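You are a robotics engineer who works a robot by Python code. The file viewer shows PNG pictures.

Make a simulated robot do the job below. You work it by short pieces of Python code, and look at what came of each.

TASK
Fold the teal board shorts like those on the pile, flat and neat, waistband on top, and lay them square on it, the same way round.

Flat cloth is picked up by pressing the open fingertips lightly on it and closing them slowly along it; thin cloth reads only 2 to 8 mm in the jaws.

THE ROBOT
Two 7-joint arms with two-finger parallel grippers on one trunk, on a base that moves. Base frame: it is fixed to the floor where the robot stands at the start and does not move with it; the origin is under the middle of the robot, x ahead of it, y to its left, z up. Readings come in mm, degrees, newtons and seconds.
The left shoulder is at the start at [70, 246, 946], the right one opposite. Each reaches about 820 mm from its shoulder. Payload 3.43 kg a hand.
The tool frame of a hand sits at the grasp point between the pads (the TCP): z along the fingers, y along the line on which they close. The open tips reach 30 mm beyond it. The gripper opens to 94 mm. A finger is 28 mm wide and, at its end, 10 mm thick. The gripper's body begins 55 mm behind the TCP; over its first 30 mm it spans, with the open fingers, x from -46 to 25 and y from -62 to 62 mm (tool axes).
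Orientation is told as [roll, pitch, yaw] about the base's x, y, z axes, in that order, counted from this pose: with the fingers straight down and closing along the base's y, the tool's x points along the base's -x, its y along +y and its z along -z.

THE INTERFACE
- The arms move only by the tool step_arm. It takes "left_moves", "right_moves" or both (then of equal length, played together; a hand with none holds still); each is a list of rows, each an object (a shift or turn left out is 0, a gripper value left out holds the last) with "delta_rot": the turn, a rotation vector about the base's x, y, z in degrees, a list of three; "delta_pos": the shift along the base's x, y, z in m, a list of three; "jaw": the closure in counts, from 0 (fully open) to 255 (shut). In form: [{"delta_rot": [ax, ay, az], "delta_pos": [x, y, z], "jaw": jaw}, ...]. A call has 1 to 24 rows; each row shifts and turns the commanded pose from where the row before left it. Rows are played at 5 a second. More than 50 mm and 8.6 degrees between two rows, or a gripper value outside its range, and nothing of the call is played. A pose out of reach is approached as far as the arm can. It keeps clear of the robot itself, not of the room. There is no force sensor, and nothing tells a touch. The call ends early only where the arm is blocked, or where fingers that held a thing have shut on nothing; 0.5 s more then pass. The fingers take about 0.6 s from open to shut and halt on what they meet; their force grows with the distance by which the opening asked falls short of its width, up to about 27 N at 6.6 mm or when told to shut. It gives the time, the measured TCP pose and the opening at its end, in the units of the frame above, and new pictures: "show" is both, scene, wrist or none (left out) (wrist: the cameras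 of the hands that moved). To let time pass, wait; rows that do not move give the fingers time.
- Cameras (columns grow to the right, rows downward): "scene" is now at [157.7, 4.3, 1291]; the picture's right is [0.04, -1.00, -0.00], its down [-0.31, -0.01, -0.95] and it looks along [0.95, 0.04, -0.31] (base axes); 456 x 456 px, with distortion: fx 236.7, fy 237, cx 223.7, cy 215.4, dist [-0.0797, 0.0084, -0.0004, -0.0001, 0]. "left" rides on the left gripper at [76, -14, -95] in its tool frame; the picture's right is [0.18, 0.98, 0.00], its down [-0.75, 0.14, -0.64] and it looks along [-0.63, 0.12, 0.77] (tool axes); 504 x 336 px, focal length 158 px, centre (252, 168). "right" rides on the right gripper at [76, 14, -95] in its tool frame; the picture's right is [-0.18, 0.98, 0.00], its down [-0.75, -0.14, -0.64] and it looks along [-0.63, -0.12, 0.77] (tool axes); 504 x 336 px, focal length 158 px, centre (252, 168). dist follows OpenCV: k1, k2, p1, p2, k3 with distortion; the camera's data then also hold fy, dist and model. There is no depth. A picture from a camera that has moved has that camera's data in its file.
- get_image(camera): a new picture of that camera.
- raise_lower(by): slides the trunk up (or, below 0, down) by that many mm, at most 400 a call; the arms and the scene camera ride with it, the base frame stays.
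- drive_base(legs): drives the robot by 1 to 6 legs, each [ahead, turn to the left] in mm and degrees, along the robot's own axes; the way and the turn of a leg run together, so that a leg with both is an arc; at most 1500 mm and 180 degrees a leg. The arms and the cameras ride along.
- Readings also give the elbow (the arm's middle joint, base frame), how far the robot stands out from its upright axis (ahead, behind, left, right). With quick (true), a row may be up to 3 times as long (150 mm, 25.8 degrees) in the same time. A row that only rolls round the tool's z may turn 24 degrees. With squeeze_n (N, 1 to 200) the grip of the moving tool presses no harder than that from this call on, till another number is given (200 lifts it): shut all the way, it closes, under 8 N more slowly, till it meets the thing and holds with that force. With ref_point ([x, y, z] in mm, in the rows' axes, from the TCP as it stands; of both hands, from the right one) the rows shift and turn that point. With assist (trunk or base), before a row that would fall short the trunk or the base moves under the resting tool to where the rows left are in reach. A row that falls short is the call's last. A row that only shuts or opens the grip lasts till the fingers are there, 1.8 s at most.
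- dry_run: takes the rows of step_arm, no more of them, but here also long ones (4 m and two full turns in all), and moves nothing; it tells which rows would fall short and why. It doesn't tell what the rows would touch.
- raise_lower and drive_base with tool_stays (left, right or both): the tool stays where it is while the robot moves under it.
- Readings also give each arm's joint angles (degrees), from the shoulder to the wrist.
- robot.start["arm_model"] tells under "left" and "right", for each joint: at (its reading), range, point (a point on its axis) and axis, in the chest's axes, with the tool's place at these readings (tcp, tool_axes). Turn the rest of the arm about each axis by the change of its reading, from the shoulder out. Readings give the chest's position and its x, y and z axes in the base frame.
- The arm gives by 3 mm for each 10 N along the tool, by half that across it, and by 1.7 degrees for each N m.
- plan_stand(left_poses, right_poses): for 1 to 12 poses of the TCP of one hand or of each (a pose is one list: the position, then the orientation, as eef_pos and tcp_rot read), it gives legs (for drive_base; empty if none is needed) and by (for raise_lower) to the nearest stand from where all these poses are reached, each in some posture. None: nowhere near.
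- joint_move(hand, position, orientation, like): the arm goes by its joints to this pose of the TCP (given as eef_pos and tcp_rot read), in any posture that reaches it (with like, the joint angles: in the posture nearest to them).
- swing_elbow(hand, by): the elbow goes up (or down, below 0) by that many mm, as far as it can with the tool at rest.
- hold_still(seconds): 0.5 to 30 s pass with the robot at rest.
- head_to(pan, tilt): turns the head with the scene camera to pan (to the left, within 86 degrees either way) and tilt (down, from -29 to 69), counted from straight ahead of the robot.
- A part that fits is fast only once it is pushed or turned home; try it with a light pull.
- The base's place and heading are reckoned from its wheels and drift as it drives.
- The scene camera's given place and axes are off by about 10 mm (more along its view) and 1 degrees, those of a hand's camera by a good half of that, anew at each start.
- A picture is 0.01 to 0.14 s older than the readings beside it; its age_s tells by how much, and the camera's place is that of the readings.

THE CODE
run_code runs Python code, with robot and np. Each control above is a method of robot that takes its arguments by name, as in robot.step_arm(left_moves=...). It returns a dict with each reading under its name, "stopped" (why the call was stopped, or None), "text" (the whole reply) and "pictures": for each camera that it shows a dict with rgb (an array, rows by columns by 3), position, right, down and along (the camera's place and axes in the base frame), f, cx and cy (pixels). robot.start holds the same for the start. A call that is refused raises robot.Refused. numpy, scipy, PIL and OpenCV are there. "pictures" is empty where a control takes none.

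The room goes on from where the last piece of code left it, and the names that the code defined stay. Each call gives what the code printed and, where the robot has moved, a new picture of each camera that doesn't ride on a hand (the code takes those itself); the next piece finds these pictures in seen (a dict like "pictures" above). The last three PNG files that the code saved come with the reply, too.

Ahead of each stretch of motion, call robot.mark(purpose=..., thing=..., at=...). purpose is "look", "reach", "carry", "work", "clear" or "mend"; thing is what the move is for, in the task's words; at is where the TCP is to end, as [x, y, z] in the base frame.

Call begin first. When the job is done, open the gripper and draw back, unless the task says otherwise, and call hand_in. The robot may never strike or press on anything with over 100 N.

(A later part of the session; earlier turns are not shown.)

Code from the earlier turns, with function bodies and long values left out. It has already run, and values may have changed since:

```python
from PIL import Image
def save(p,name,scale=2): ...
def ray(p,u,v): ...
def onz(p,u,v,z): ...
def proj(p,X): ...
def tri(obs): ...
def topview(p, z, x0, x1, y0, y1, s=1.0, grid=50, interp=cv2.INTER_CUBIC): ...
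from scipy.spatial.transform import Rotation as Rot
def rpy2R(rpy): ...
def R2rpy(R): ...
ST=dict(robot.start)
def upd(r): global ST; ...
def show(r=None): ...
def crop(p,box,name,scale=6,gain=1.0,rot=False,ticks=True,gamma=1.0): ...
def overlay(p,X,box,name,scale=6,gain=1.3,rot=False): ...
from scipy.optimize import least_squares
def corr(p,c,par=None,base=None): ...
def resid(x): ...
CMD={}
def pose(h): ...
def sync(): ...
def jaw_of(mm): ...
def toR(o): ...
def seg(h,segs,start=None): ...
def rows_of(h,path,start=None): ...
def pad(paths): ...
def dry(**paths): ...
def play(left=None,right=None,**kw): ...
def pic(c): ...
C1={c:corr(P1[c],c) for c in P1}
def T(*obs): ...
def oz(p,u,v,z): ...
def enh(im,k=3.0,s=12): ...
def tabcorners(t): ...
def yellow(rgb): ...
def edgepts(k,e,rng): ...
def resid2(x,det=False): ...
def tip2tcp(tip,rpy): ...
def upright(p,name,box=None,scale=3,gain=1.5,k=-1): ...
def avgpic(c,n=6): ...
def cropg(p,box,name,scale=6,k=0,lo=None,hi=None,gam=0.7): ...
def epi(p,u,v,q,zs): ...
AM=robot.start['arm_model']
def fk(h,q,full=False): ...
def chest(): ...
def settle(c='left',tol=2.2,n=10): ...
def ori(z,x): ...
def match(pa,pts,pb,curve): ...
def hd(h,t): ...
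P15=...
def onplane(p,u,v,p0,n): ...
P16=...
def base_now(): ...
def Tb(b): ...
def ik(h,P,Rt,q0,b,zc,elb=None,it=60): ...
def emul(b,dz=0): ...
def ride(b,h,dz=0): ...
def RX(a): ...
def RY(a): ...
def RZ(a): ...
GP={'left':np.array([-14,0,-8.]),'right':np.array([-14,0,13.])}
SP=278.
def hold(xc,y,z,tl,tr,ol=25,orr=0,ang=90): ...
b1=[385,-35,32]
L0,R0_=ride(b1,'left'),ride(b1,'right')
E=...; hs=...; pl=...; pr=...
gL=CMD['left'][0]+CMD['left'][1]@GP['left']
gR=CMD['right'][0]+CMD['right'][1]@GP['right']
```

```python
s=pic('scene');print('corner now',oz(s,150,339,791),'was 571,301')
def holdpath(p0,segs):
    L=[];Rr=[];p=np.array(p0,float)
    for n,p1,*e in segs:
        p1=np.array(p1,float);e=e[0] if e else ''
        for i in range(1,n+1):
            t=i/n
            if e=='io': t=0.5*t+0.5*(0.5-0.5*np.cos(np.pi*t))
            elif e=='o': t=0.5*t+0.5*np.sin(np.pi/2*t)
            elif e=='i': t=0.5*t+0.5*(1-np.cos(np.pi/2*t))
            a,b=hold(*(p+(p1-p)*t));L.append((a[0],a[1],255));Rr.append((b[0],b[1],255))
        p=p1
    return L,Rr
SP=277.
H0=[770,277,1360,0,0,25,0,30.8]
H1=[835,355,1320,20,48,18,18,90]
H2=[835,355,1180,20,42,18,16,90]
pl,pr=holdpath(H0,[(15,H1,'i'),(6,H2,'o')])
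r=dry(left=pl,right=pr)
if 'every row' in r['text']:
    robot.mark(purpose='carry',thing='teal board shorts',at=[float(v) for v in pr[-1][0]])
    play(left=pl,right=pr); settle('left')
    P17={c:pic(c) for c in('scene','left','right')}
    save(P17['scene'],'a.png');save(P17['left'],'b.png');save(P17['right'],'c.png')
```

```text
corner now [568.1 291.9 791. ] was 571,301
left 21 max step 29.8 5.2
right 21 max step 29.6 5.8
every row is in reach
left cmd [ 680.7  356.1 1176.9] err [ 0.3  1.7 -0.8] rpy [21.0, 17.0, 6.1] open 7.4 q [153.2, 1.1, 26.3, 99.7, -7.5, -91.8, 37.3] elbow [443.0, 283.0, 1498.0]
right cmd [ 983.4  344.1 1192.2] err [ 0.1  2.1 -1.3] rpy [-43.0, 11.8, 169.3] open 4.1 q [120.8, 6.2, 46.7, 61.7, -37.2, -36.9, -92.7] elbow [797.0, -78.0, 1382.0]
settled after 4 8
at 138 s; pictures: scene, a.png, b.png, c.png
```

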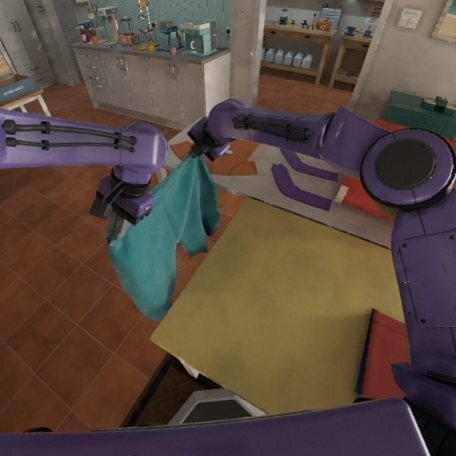

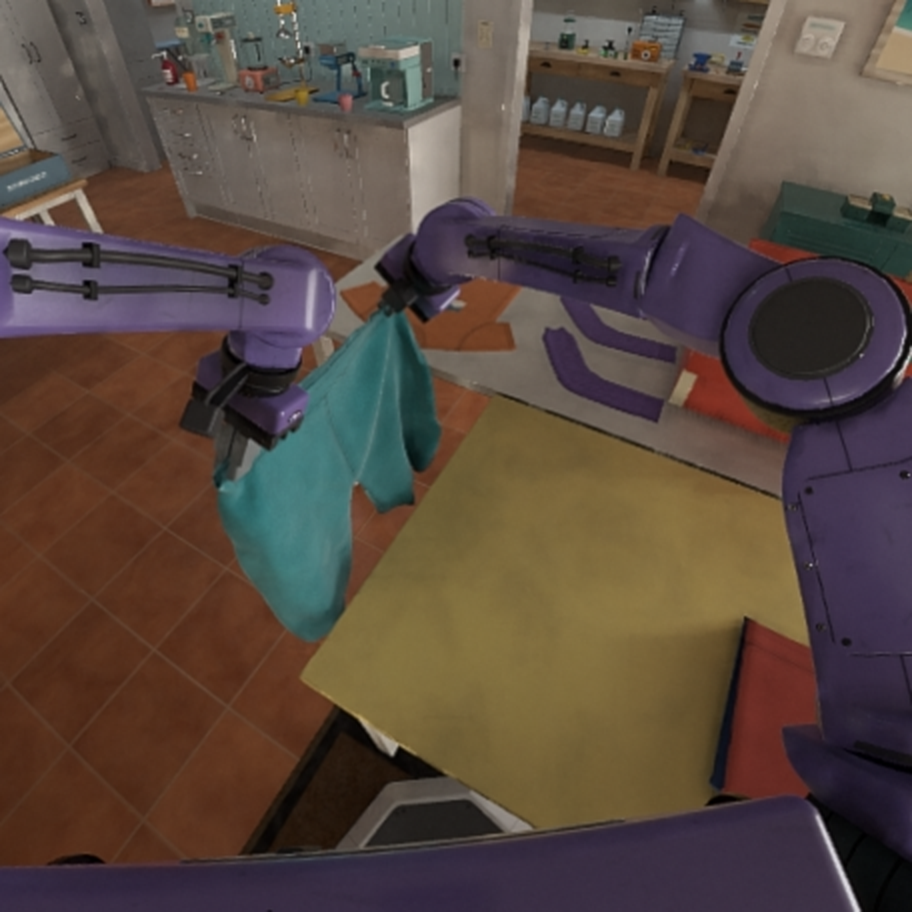

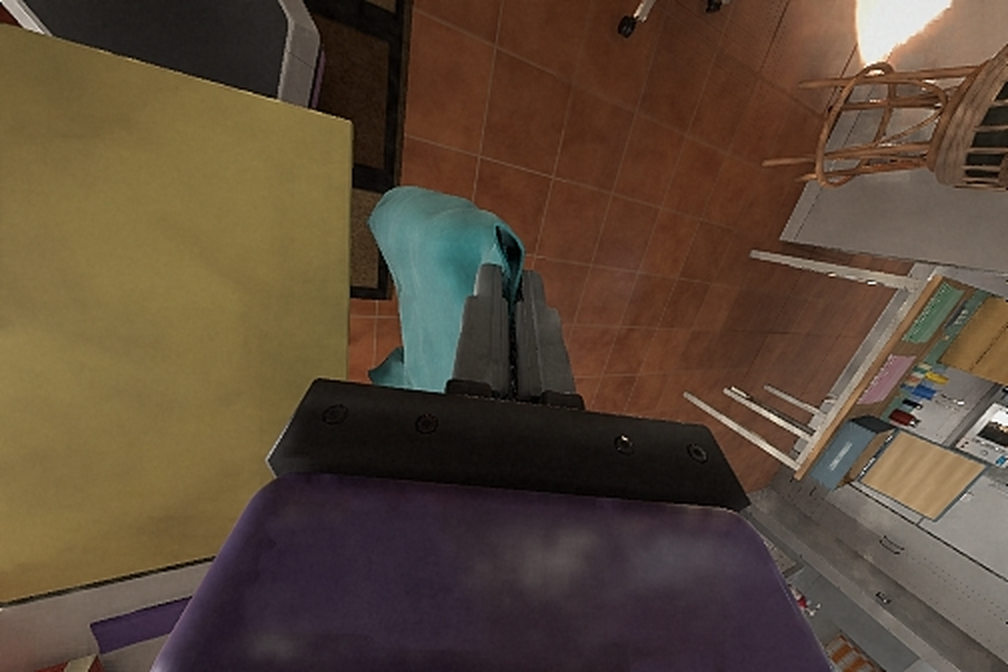

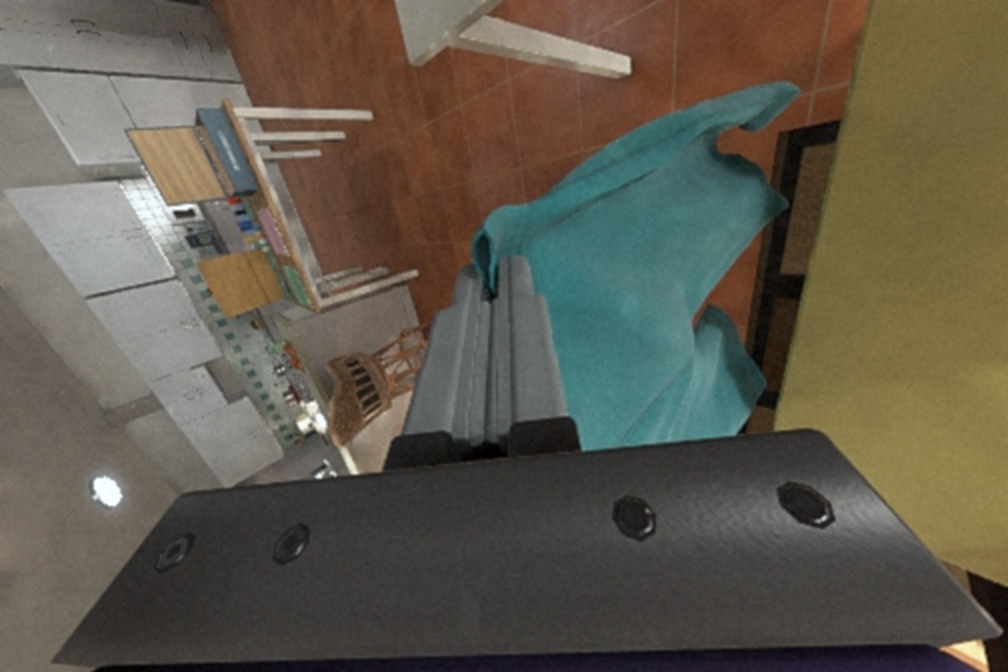

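```python
H3=[842,345,915,20,48,18,20,90]
H4=[848,270,870,20,40,18,18,90]
H5=[848,40,860,10,25,20,14,90]
pl,pr=holdpath(H2,[(8,H3,'i'),(3,H4),(12,H5,'o')])
r=dry(left=pl,right=pr)
if 'every row' in r['text']:
    robot.mark(purpose='work',thing='teal board shorts',at=[float(v) for v in pr[-1][0]])
    play(left=pl,right=pr)
    P18={c:pic(c) for c in('scene','left','right')}
    save(P18['scene'],'a.png');save(P18['left'],'b.png');save(P18['right'],'c.png')
```

```text
left 23 max step 42.5 1.1
right 23 max step 42.6 2.7
every row is in reach
left cmd [693.6  40.5 857.3] err [0.6 1.8 0.3] rpy [10.9, 19.7, 3.9] open 7.4 q [81.7, -18.5, 58.5, 72.6, -47.9, -94.7, 86.7] elbow [591.0, 249.0, 1194.0]
right cmd [996.9  33.2 874.5] err [ 0.2  2.2 -1.1] rpy [-25.9, 12.7, 173.9] open 4.1 q [114.5, 21.0, 6.6, 95.6, -68.8, 7.1, -97.4] elbow [845.0, -155.0, 1334.0]
at 146 s; pictures: scene, a.png, b.png, c.png
```

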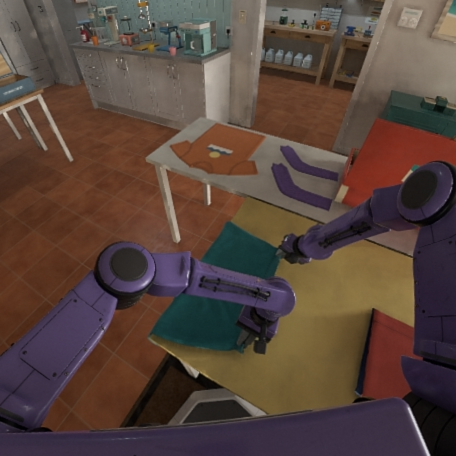

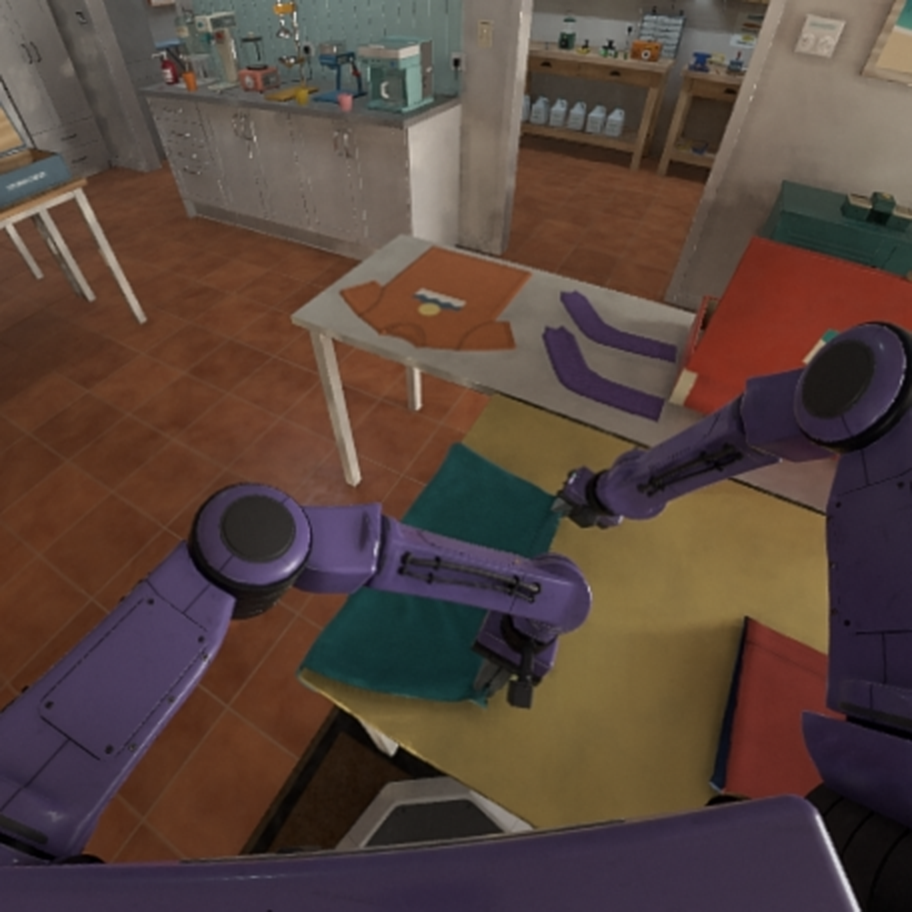

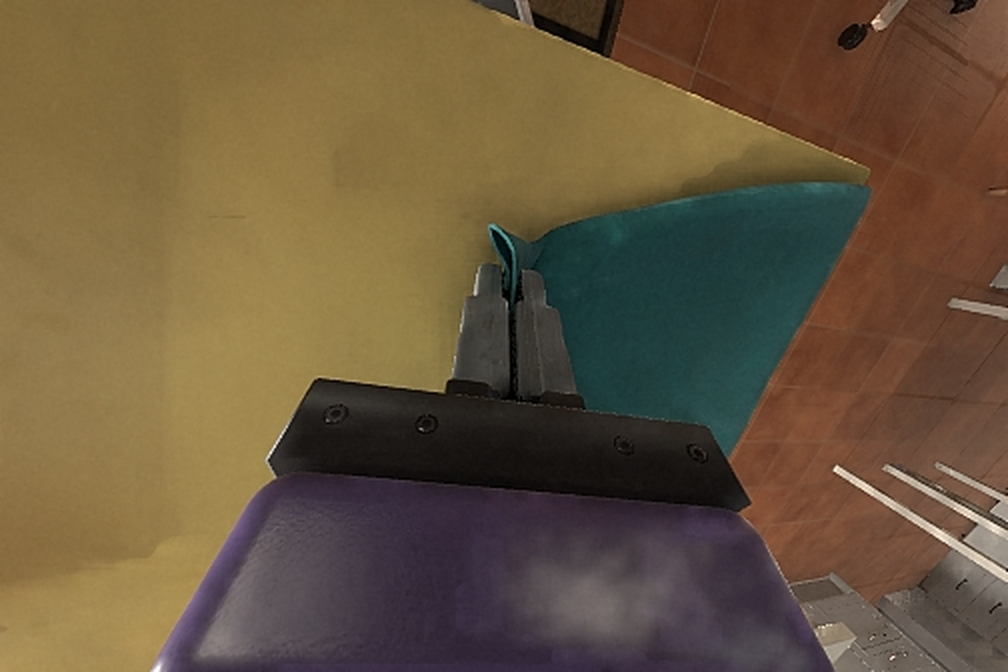

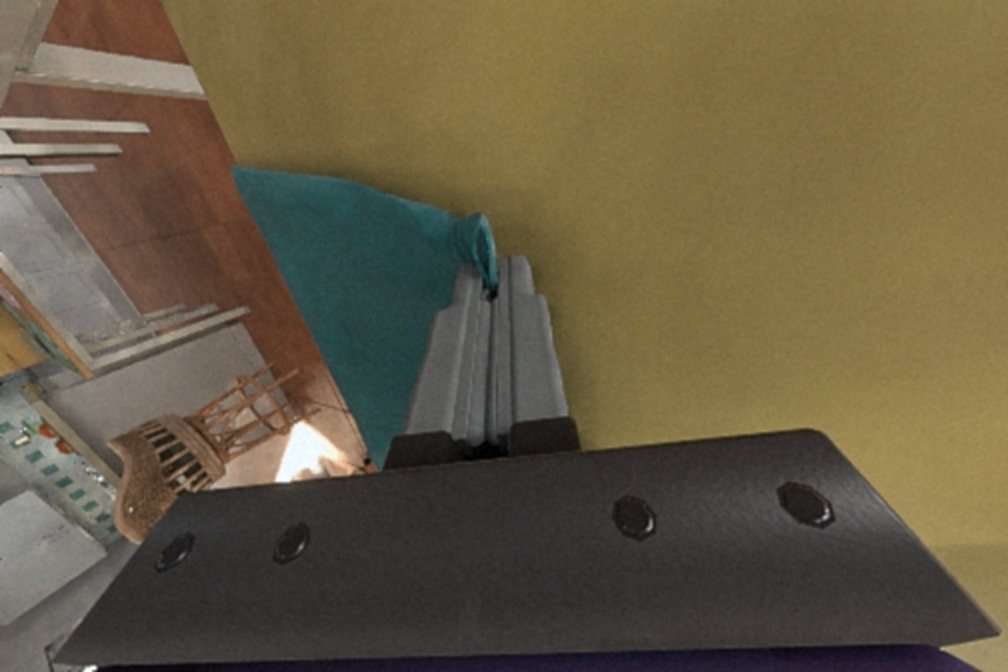

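```python
robot.mark(purpose='work',thing='teal board shorts',at=[float(v) for v in CMD['right'][0]])
r=upd(robot.drive_base(legs=[[0,-33]],tool_stays='both')); show(); print(r['text'][-300:])
for h in('left','right'): print(pose(h)[0]-CMD[h][0])
sync()
P19={c:pic(c) for c in('scene','left','right')}
Image.fromarray(topview(P19['scene'],797,520,1320,-650,380,1.1,50)).save('a.png')
```

```text
t 151.7 stopped None
left [694.4, 40.8, 857.3] [10.5, 19.5, 3.2] open 7.4 elbow [738.0, 271.0, 1238.0] q [91.2, 18.1, 50.4, 105.9, -57.7, -74.6, 102.0]
right [996.4, 33.0, 873.6] [-25.4, 12.6, 173.6] open 4.1 elbow [730.0, -242.0, 1195.0] q [82.2, -4.6, 54.8, 46.4, -50.7, -37.9, -126.4]
base [378.7, -40.3, -0.8] chest [381.6, -38.2, 1256.1] out [690.0, 270.0, 380.0, 310.0]
242.0, 1195.0]
trunk travel left (down, up): [-831.0, 9.0]
robot x, y, heading: [378.7, -40.3, -0.8]
stands out: [690.0, 270.0, 380.0, 310.0]
chest position: [381.6, -38.2, 1256.1]
chest axes: [[0.9999, -0.0139, -0.0002], [0.0139, 0.9999, -0.0003], [0.0002, 0.0003, 1.0]]
head pan, tilt: [-5.0, 48.0]
[ 0.8  0.3 -0. ]
[-0.5 -0.2 -0.9]
at 152 s; pictures: scene, a.png
```

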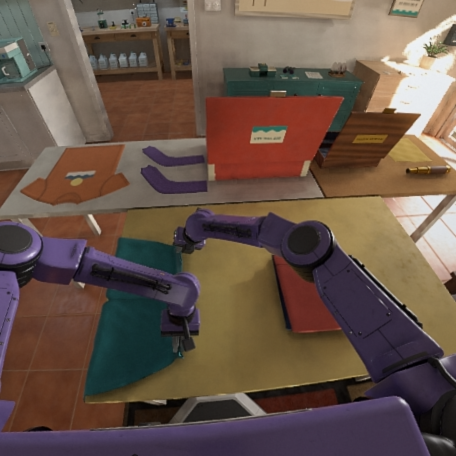

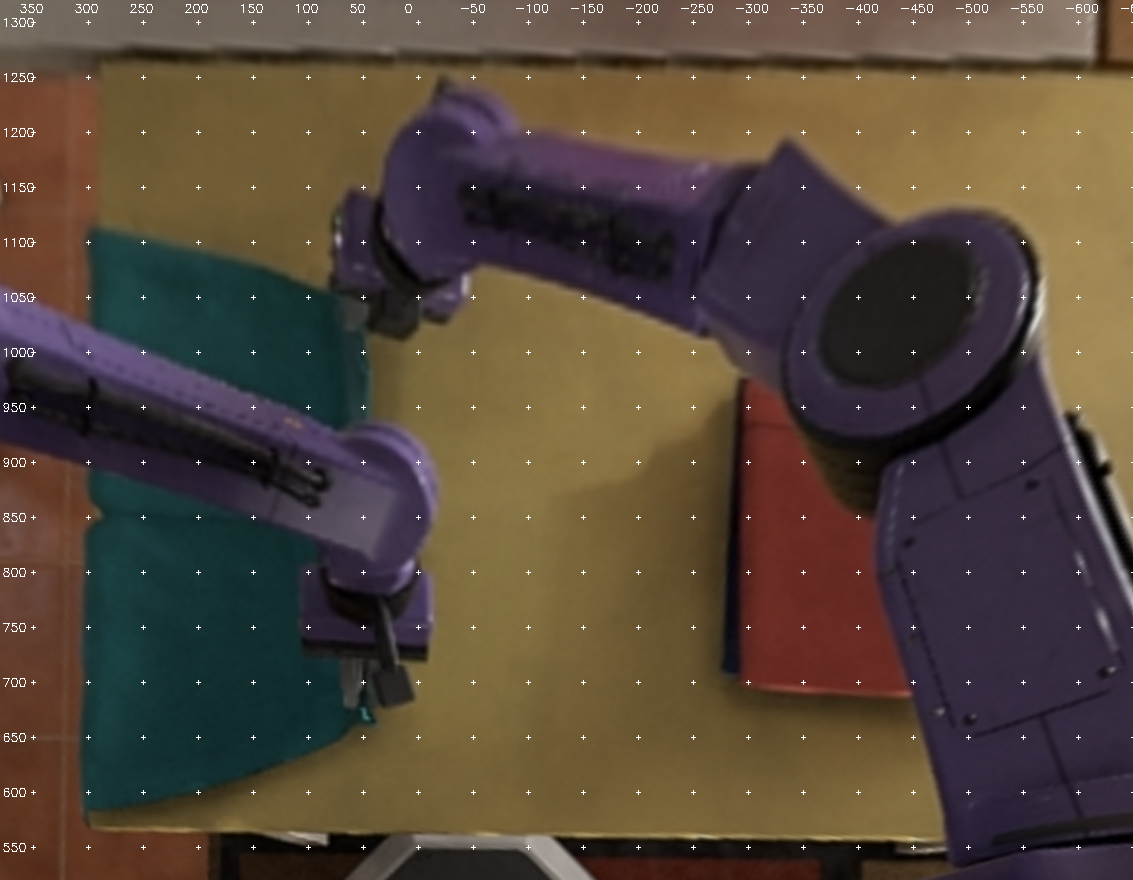

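```python
H6=[862,-60,855,8,25,20,16,90]
H7=[866,-190,846,3,25,20,16,90]
pl,pr=holdpath(H5,[(7,H6,'i'),(9,H7,'o')])
r=dry(left=pl,right=pr)
if 'every row' in r['text']:
    robot.mark(purpose='work',thing='teal board shorts',at=[float(v) for v in pr[-1][0]])
    play(left=pl,right=pr)
    P20={c:pic(c) for c in('scene','left','right')}
    Image.fromarray(topview(P20['scene'],797,520,1320,-450,380,1.2,50)).save('a.png');save(P20['left'],'b.png');save(P20['right'],'c.png')
```

```text
left 16 max step 18.6 0.7
right 16 max step 18.6 0.5
every row is in reach
left cmd [ 711.6 -189.9  843.3] err [-0.1  0.6  1.1] rpy [3.3, 19.8, 1.2] open 7.4 q [76.3, -17.7, 60.9, 61.2, -45.9, -81.7, 98.3] elbow [710.0, 91.0, 1174.0]
right cmd [1014.4 -196.9  860.8] err [-0.1  0.5  0.3] rpy [-26.1, 14.3, 173.0] open 4.1 q [82.6, 28.0, 58.9, 63.1, -47.8, -35.8, -150.9] elbow [710.0, -403.0, 1202.0]
at 156 s; pictures: scene, a.png, b.png, c.png
```

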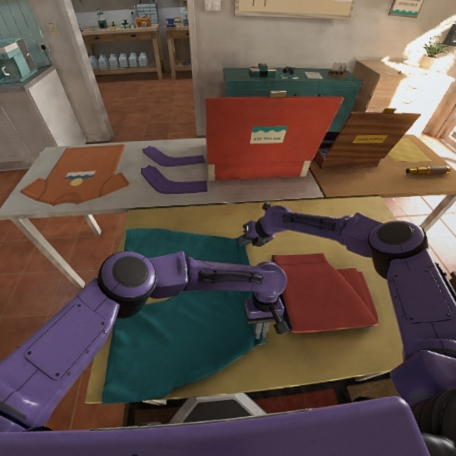

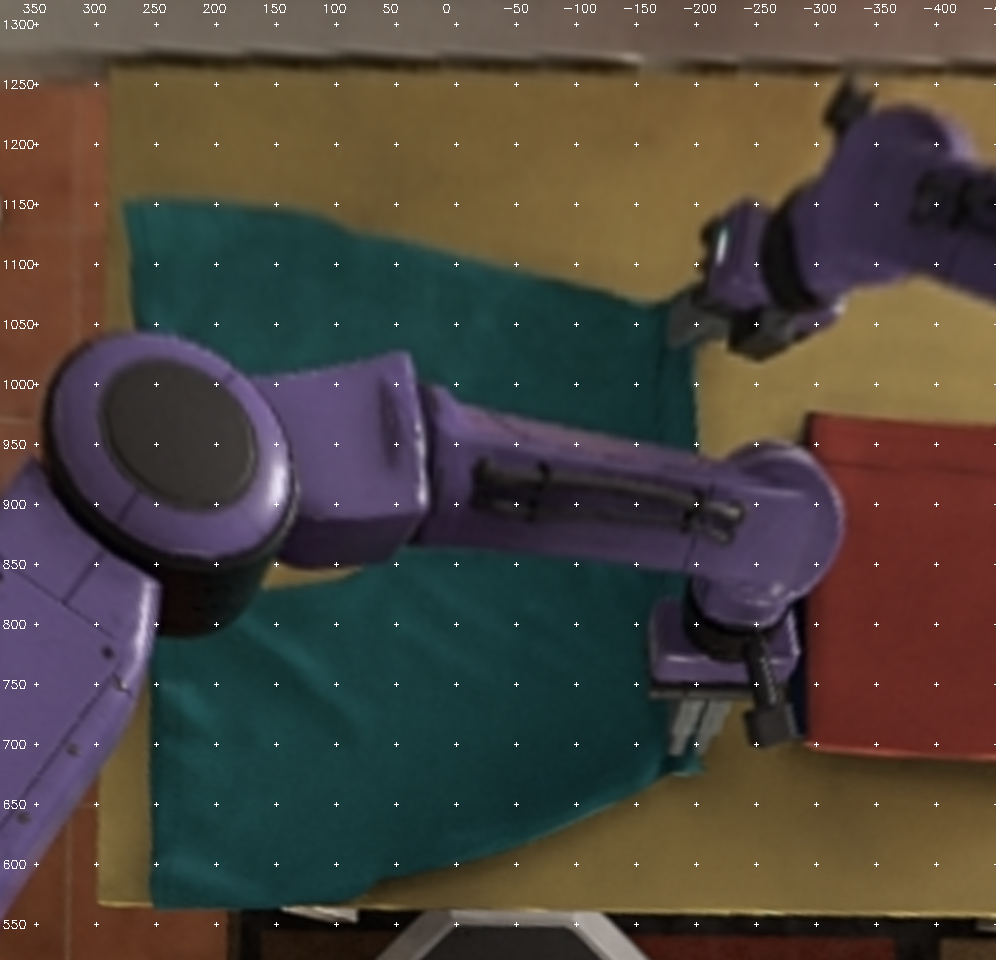

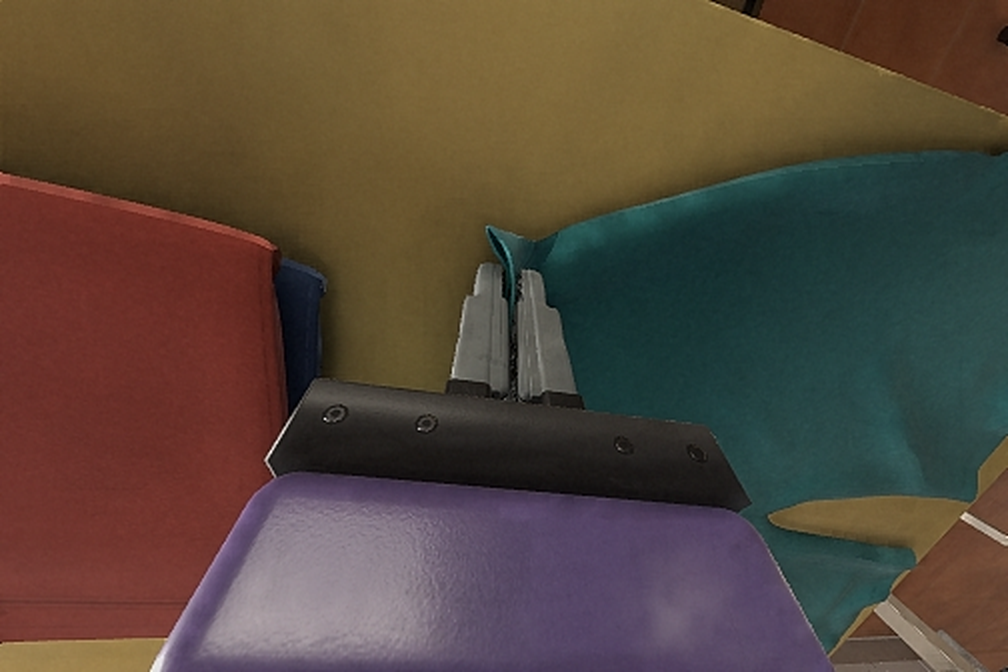

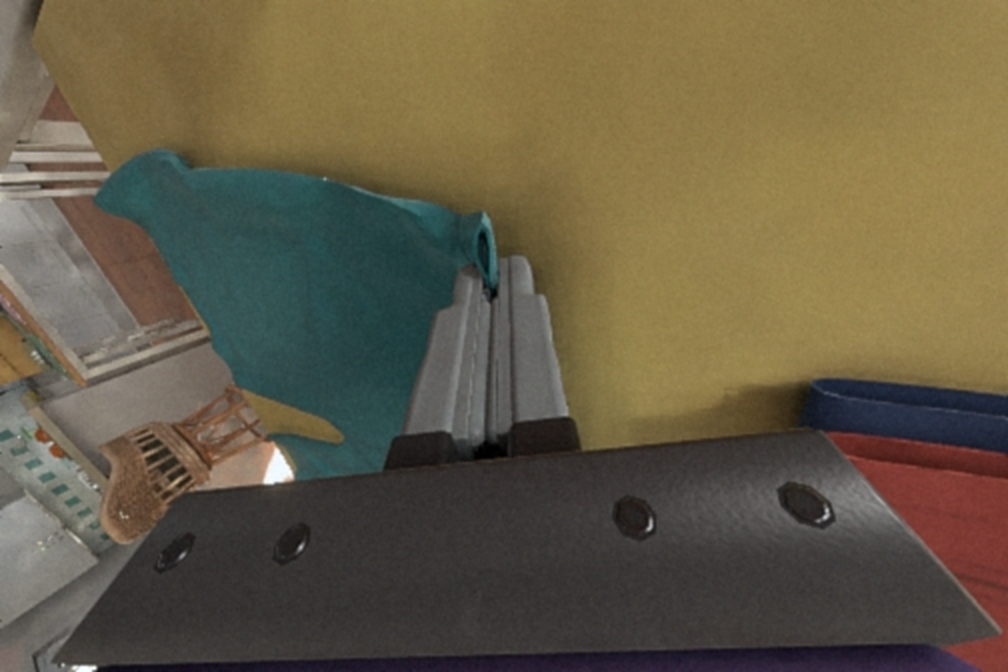

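```python
pL,RL=CMD['left'];pR,RR=CMD['right']
pl=seg('left',[(3,pL+[0,-10,0],None,jaw_of(50)),(3,pL+[0,-32,45],None,None,'i'),(15,[850,170,1080],[0,0,-70],jaw_of(60),'o')])
pr=seg('right',[(3,pR+[0,-10,0],None,jaw_of(50)),(3,pR+[0,-32,45],None,None,'i'),(15,[940,-260,1000],[0,-10,90],jaw_of(60),'o')])
r=dry(left=pl,right=pr)
if 'every row' in r['text']:
    robot.mark(purpose='clear',thing='teal board shorts',at=[940,-260,1000])
    play(left=pl,right=pr)
    P21={c:pic(c) for c in('scene','left','right')}
    Image.fromarray(topview(P21['scene'],797,520,1320,-450,380,1.2,50)).save('a.png');save(P21['left'],'b.png');save(P21['right'],'c.png')
```

```text
left 21 max step 39.2 6.2
right 21 max step 20.9 7.7
every row is in reach
left cmd [ 850.  170. 1080.] err [ 0.1 -0.3  0.2] rpy [0.0, 0.1, -69.8] open 59.2 q [101.6, 56.6, 79.2, 112.6, -51.6, -104.8, 19.2] elbow [639.0, 430.0, 1283.0]
right cmd [ 940. -260. 1000.] err [1.2 0.  0. ] rpy [-0.2, -10.1, 90.3] open 59.2 q [121.2, 27.8, 29.7, 86.2, -24.9, -57.4, -52.7] elbow [685.0, -411.0, 1365.0]
at 162 s; pictures: scene, a.png, b.png, c.png
```

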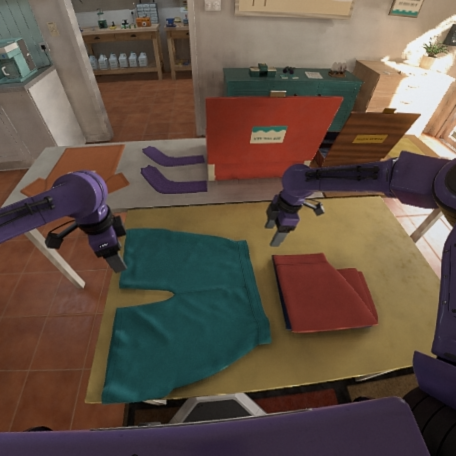

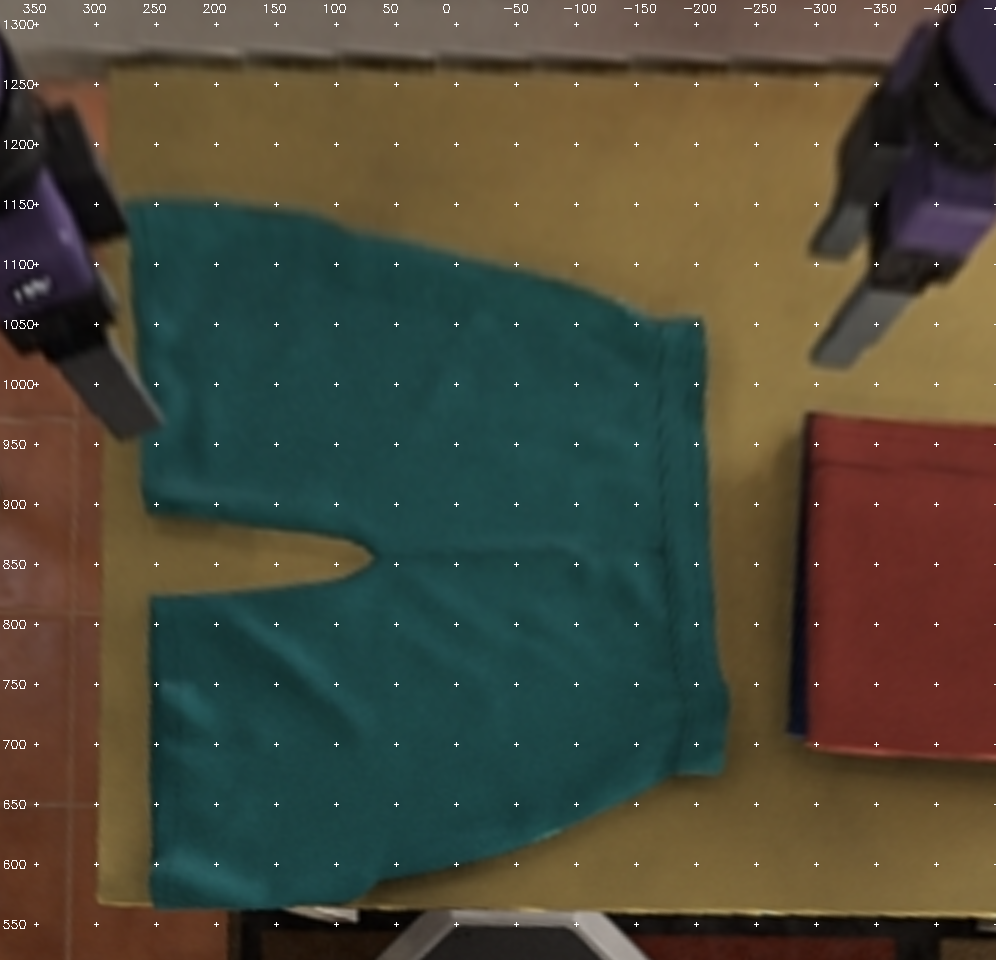

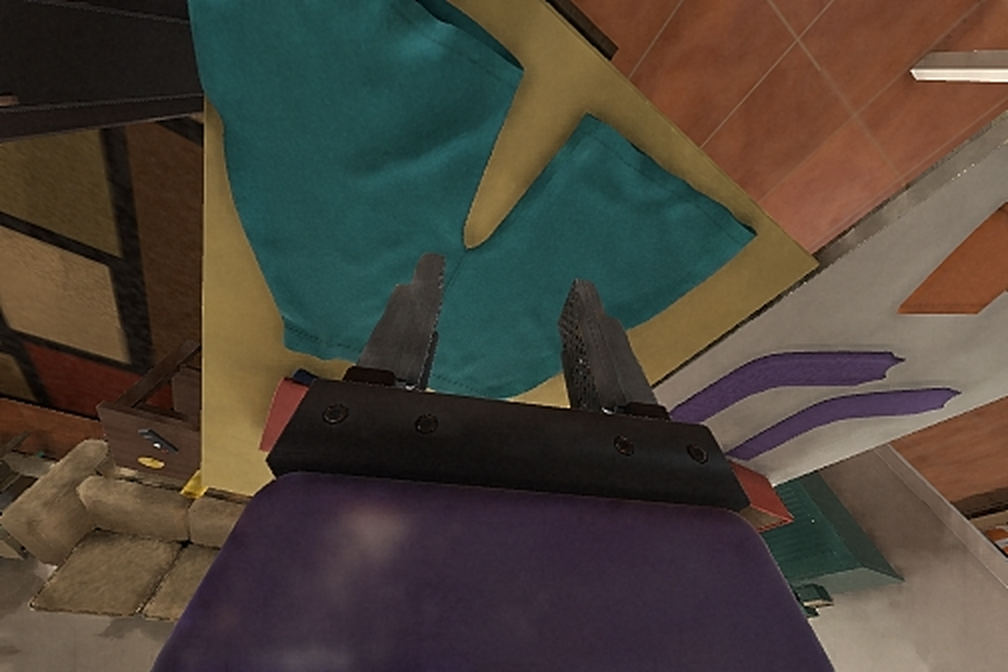

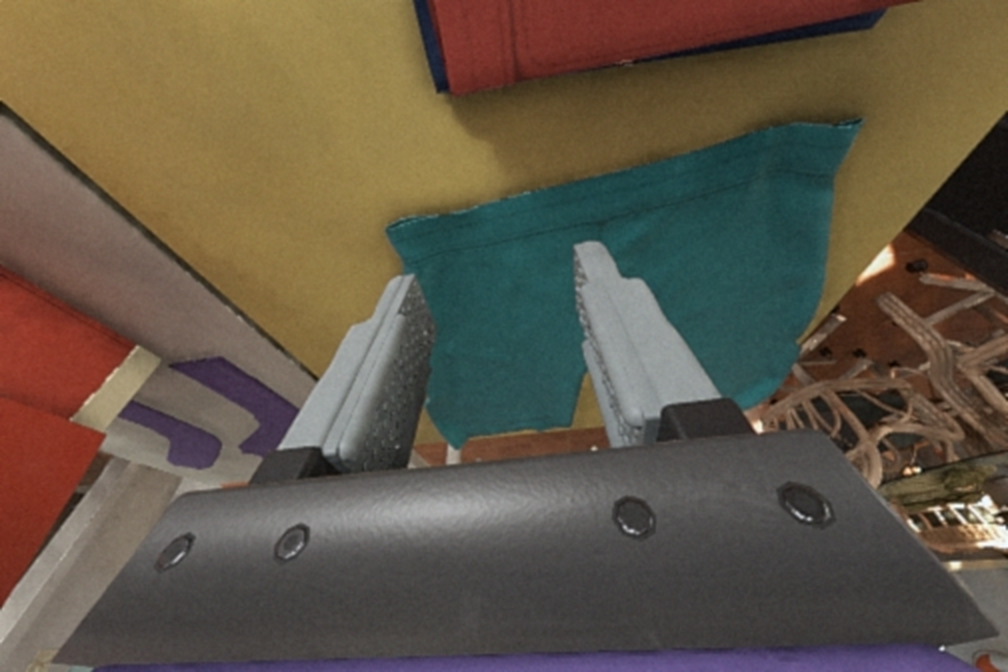

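```python
s,l,rr=P21['scene'],P21['left'],P21['right']
cropg(s,(90,215,290,415),'a.png',5,gam=0.8)
cropg(l,(90,0,410,210),'b.png',4,gam=0.8)
cropg(rr,(180,0,470,235),'c.png',4,gam=0.8)
```

```text
at 162 s; pictures: a.png, b.png, c.png
```

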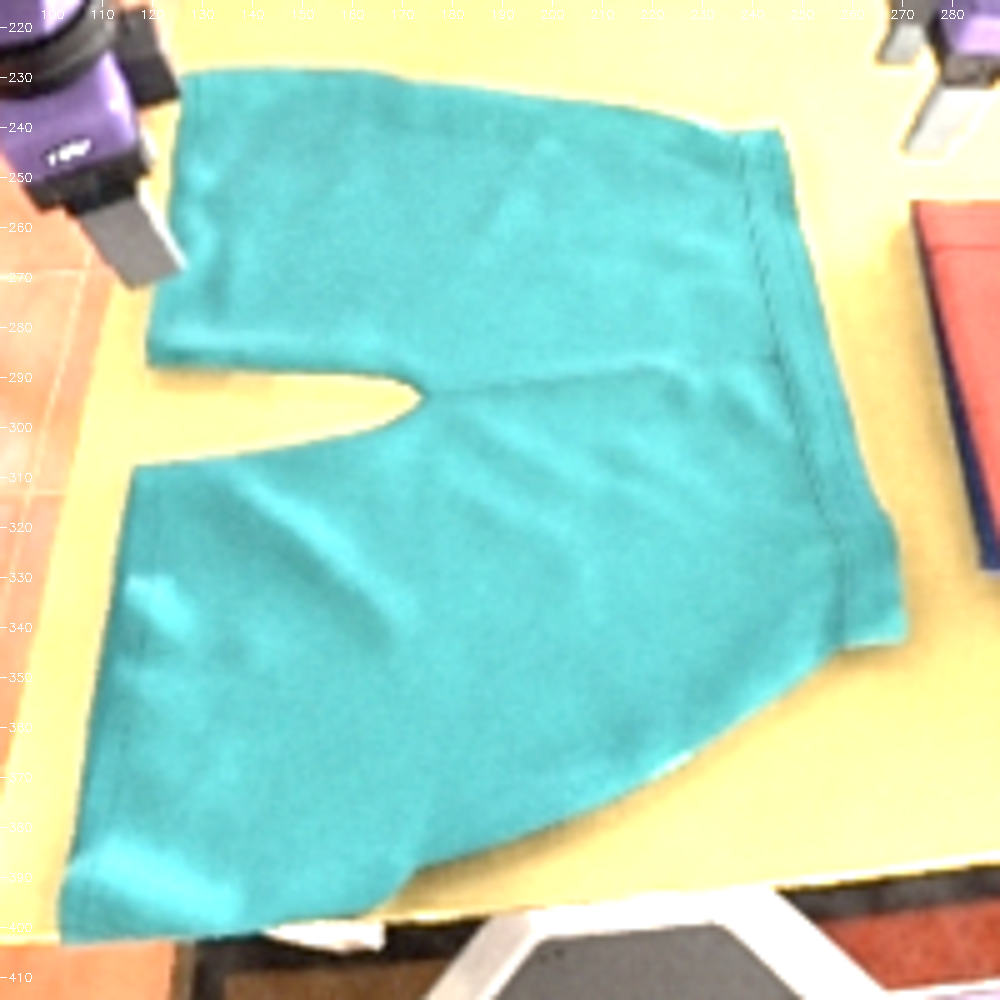

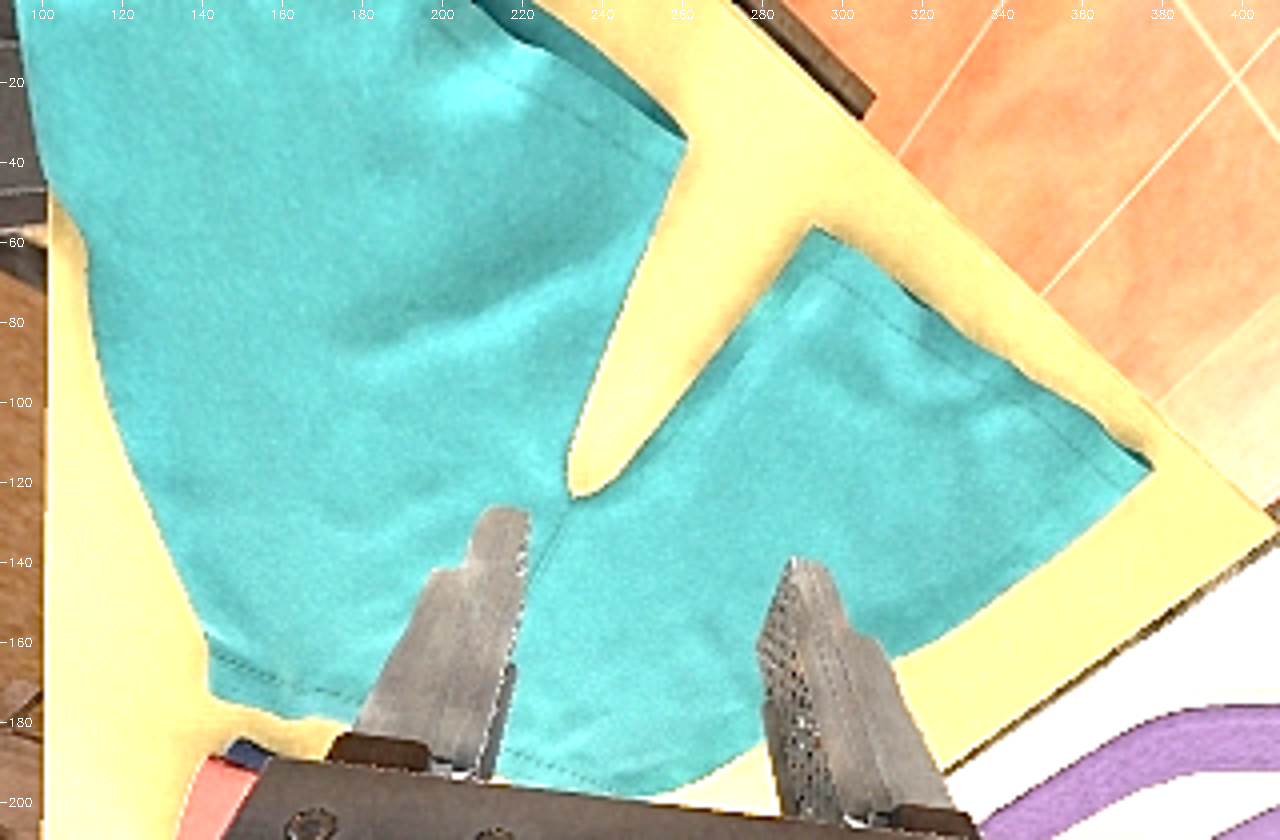

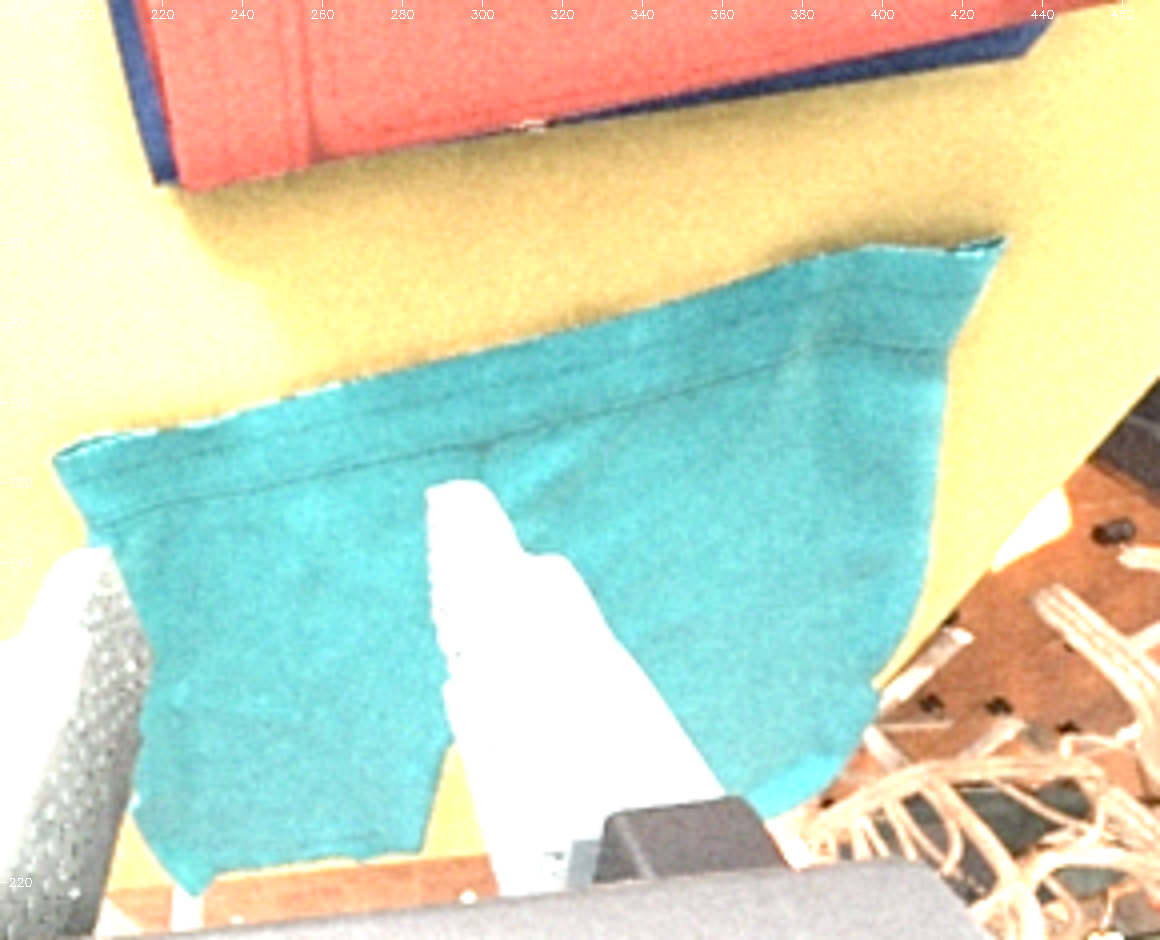

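```python
K={}
K['waist far']=T((s,245.5,240.5),(rr,192.5,113.5))
K['waist near']=T((s,271,342.5),(rr,430.5,58.5),(l,142,173))
K['crotch']=T((s,175,294),(l,233,123.5))
K['hem far out']=T((s,126,229.5),(l,377.5,116),(rr,228,223))
K['hem far in']=T((s,119,287),(l,293.5,56),(rr,284.5,212))
K['hem near in']=T((s,116,308),(l,261,35))
K['near kink']=T((s,172,388),(l,110.5,60),(rr,398.5,171))
K['centre band']=T((s,245.5,286),(rr,300,111))
K['red W1']=T((s,272,254.5),(rr,227,47))
for k,v in K.items(): print(k,v)
print('hem near out',oz(s,101.5,403,800), 'table',oz(l,410,131,792),oz(s,85,403,792))
crop(P15['left'],(0,20,210,160),'a.png',5,2.2); crop(P15['right'],(300,0,504,80),'b.png',5,2.2); crop(P21['left'],(0,0,130,90),'c.png',6,2.5)
```

```text
waist far (array([1049.6, -205.2,  799.9]), [2.7, 2.7])
waist near (array([ 678.5, -222. ,  807.4]), [6.9, 2.4, 6.5])
crotch (array([856.1,  63.3, 792.9]), [0.9, 0.9])
hem far out (array([1129.4,  264.7,  819.4]), [1.2, 3.8, 2.9])
hem far in (array([895.2, 254.8, 799.5]), [2.6, 1.4, 3.2])
hem near in (array([820. , 248.9, 802.9]), [3.0, 3.0])
near kink (array([586.7,  63.2, 804.1]), [2.0, 2.1, 0.1])
centre band (array([ 858.5, -173.4,  803.5]), [2.0, 2.0])
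red W1 (array([ 960.1, -289.2,  819.4]), [1.4, 1.4])
hem near out [562.8 249.2 800. ] table [1273.5  288.6  792. ] [565.1 297.1 792. ]
at 162 s; pictures: a.png, b.png, c.png
```

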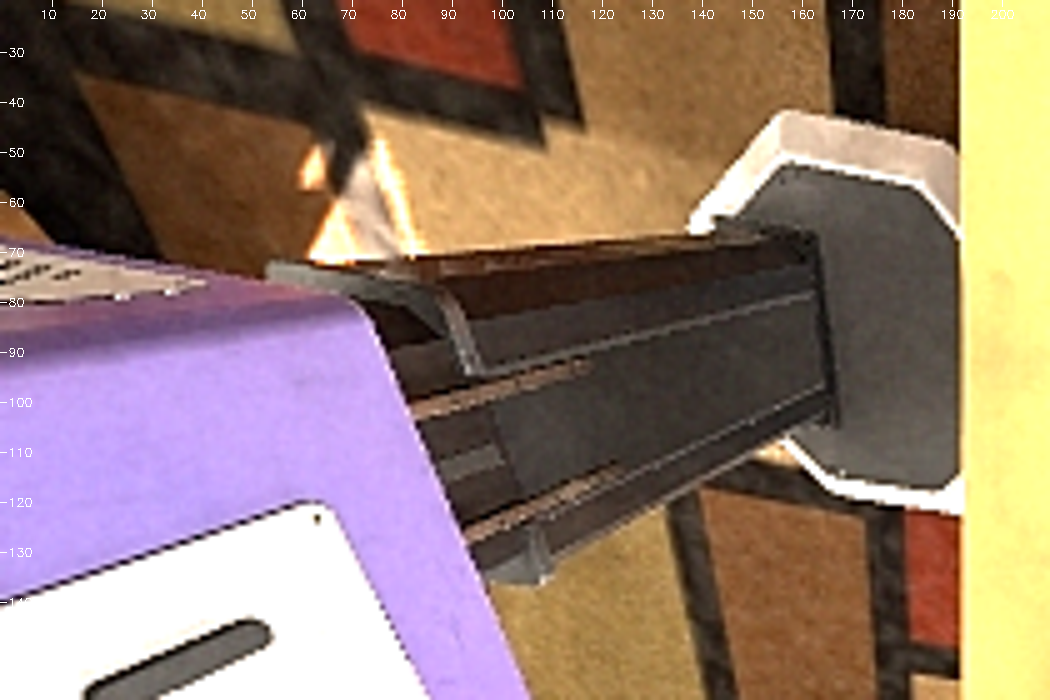

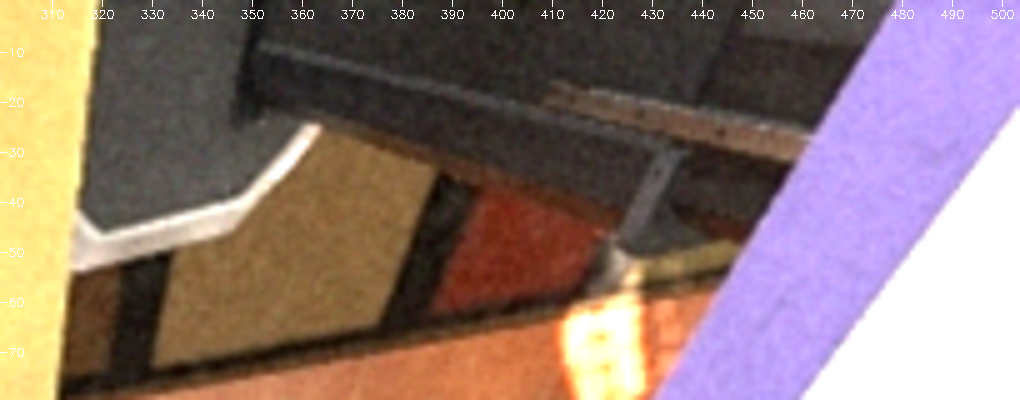

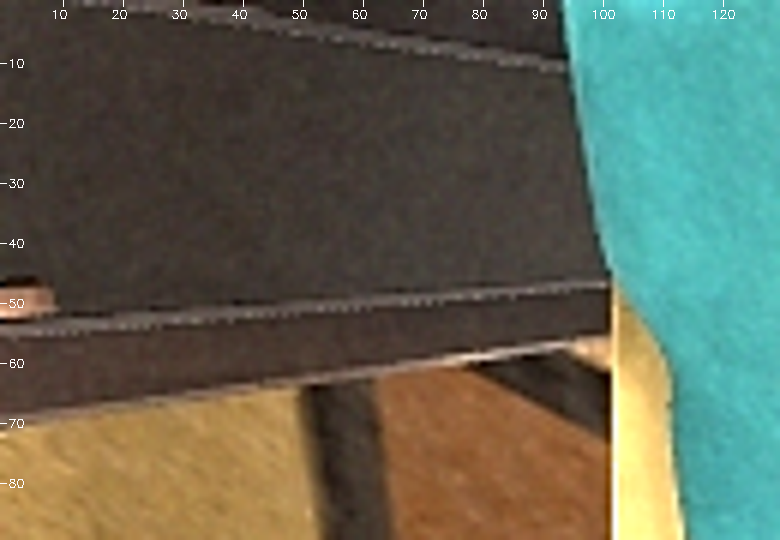

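```python
l15,r15=P15['left'],P15['right']
print('column foot, left front corner',T((l15,163,66),(r15,346,24)))
print('bracket',T((l15,93,94),(r15,436,29)))
print('chest lower front edge', onplane(l15,72,82,[0,80,0],np.array([0,1,0])),T((l15,72,82),(r15,407,121)))
print('base was',284.8,-66.8,'chest z 1256')
```

```text
column foot, left front corner (array([212.8,  54.5, 212.2]), [0.4, 0.4])
bracket (array([215. , -12. , 824.4]), [0.2, 0.2])
chest lower front edge [ 356.4   80.  1038.6] (array([ 405. ,   95.4, 1092. ]), [1.0, 1.0])
base was 284.8 -66.8 chest z 1256
at 162 s; pictures: none, as the robot has not moved
```

```python
for uv in((156,42),(190,49),(138,63),(165,119),(188,123)): print(uv,oz(l15,*uv,190)-[284.8,-66.8,0])
print(oz(r15,346,46,190)-[284.8,-66.8,0],oz(r15,316,54,190)-[284.8,-66.8,0])
print('leg',oz(s,166,402,0),oz(P16['scene'],163,375,0),oz(P16['scene'],158,382,0), oz(C1['scene'],152,363,0),oz(C1['scene'],151,374,0))
for bx,dz in((450,-90),(470,-90),(450,-130)):
    b=[bx,-40,-0.8];E=emul(b,dz)
    pl=seg('left',[(12,[1125,245,825],[0,0,-90],None)],start=ride(b,'left',dz));pr=seg('right',[(12,[1035,-187,825],[0,0,90],None)],start=ride(b,'right',dz))
    print(bx,dz);dry(left=E(pl),right=E(pr))
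for bx,dz in((330,-90),(290,-90),(250,-90)):
    b=[bx,-40,-0.8];E=emul(b,dz)
    pl=seg('left',[(8,[850,240,1000],[0,0,-90],None),(12,[590,235,830],[0,0,-90],None)],start=ride(b,'left',dz));pr=seg('right',[(8,[850,-190,950],[0,0,90],None),(12,[700,-200,830],[0,0,90],None)],start=ride(b,'right',dz))
    print(bx,dz);dry(left=E(pl),right=E(pr))
```

```text
(156, 42) [-108.9  243.7  190. ]
(190, 49) [100.6 248.3 190. ]
(138, 63) [-243.1  104.7  190. ]
(165, 119) [-109.8 -255.   190. ]
(188, 123) [  71.1 -254.6  190. ]
[-111.1  239.8  190. ] [ 76.6 247.3 190. ]
leg [597.3 226.    0. ] [618.6 231.3   0. ] [584.8 256.4   0. ] [636.  222.3   0. ] [590.5 222.    0. ]
450 -90
left 12 max step 22.7 1.7
right 12 max step 9.5 0.8
every row is in reach
470 -90
left 12 max step 21.5 1.7
right 12 max step 9.3 0.8
every row is in reach
450 -130
left 12 max step 20.9 1.7
right 12 max step 7.4 0.8
every row is in reach
330 -90
left 20 max step 25.9 2.5
right 20 max step 16.0 1.3
left hand would fall short: row 19, 20 (row 19: joint 4 at its end (1 is at the shoulder); short by 18.0 mm and 0.0 degrees; the last pose is in reach with the trunk moved by -350.0 mm; with assist the robot looks for a place from which the rows are in reach)
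290 -90
left 20 max step 25.9 2.5
right 20 max step 16.0 1.3
every row is in reach
250 -90
left 20 max step 25.9 2.5
right 20 max step 16.0 1.3
every row is in reach
at 162 s; pictures: scene
```

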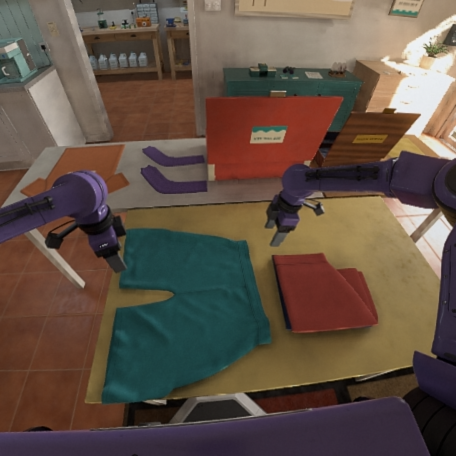

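```python
robot.mark(purpose='reach',thing='teal board shorts far side corners',at=[1030,-190,880])
r=upd(robot.drive_base(legs=[[60,-3]])); r=upd(robot.raise_lower(by=-90)); show(); sync()
pl=seg('left',[(9,[1120,243,900],[0,0,-90],jaw_of(52),'io')])
pr=seg('right',[(9,[1036,-187,885],[0,0,90],jaw_of(52),'io')])
r=dry(left=pl,right=pr)
if 'every row' in r['text']:
    play(left=pl,right=pr)
    P22={c:pic(c) for c in('scene','left','right')}
    save(P22['left'],'b.png');save(P22['right'],'c.png')
```

```text
t 165.3 stopped None
left [920.2, 142.2, 991.3] [0.1, 0.1, -72.9] open 59.2 elbow [723.0, 413.0, 1193.0] q [101.5, 56.6, 79.3, 112.7, -51.6, -104.9, 19.3]
right [988.1, -291.7, 910.8] [-0.2, -10.1, 87.2] open 59.2 elbow [724.0, -429.0, 1276.0] q [121.3, 27.9, 29.7, 86.3, -25.0, -57.3, -52.7]
base [442.1, -44.8, -3.5] chest [441.4, -41.0, 1166.6] out [620.0, 270.0, 540.0, 450.0]
left 9 max step 34.4 2.4
right 9 max step 16.8 1.5
every row is in reach
left cmd [1120.  243.  900.] err [ 0.   0.1 -0.8] rpy [0.0, -0.1, -89.7] open 53.3 q [84.4, 32.3, 85.7, 45.5, -58.4, -97.8, -42.9] elbow [795.0, 312.0, 1133.0]
right cmd [1036. -187.  885.] err [-0.2  0.8 -0.3] rpy [0.1, -0.3, 90.1] open 53.3 q [110.5, 3.8, 32.2, 65.2, -20.7, -65.3, -43.0] elbow [775.0, -314.0, 1239.0]
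at 168 s; pictures: scene, b.png, c.png
```

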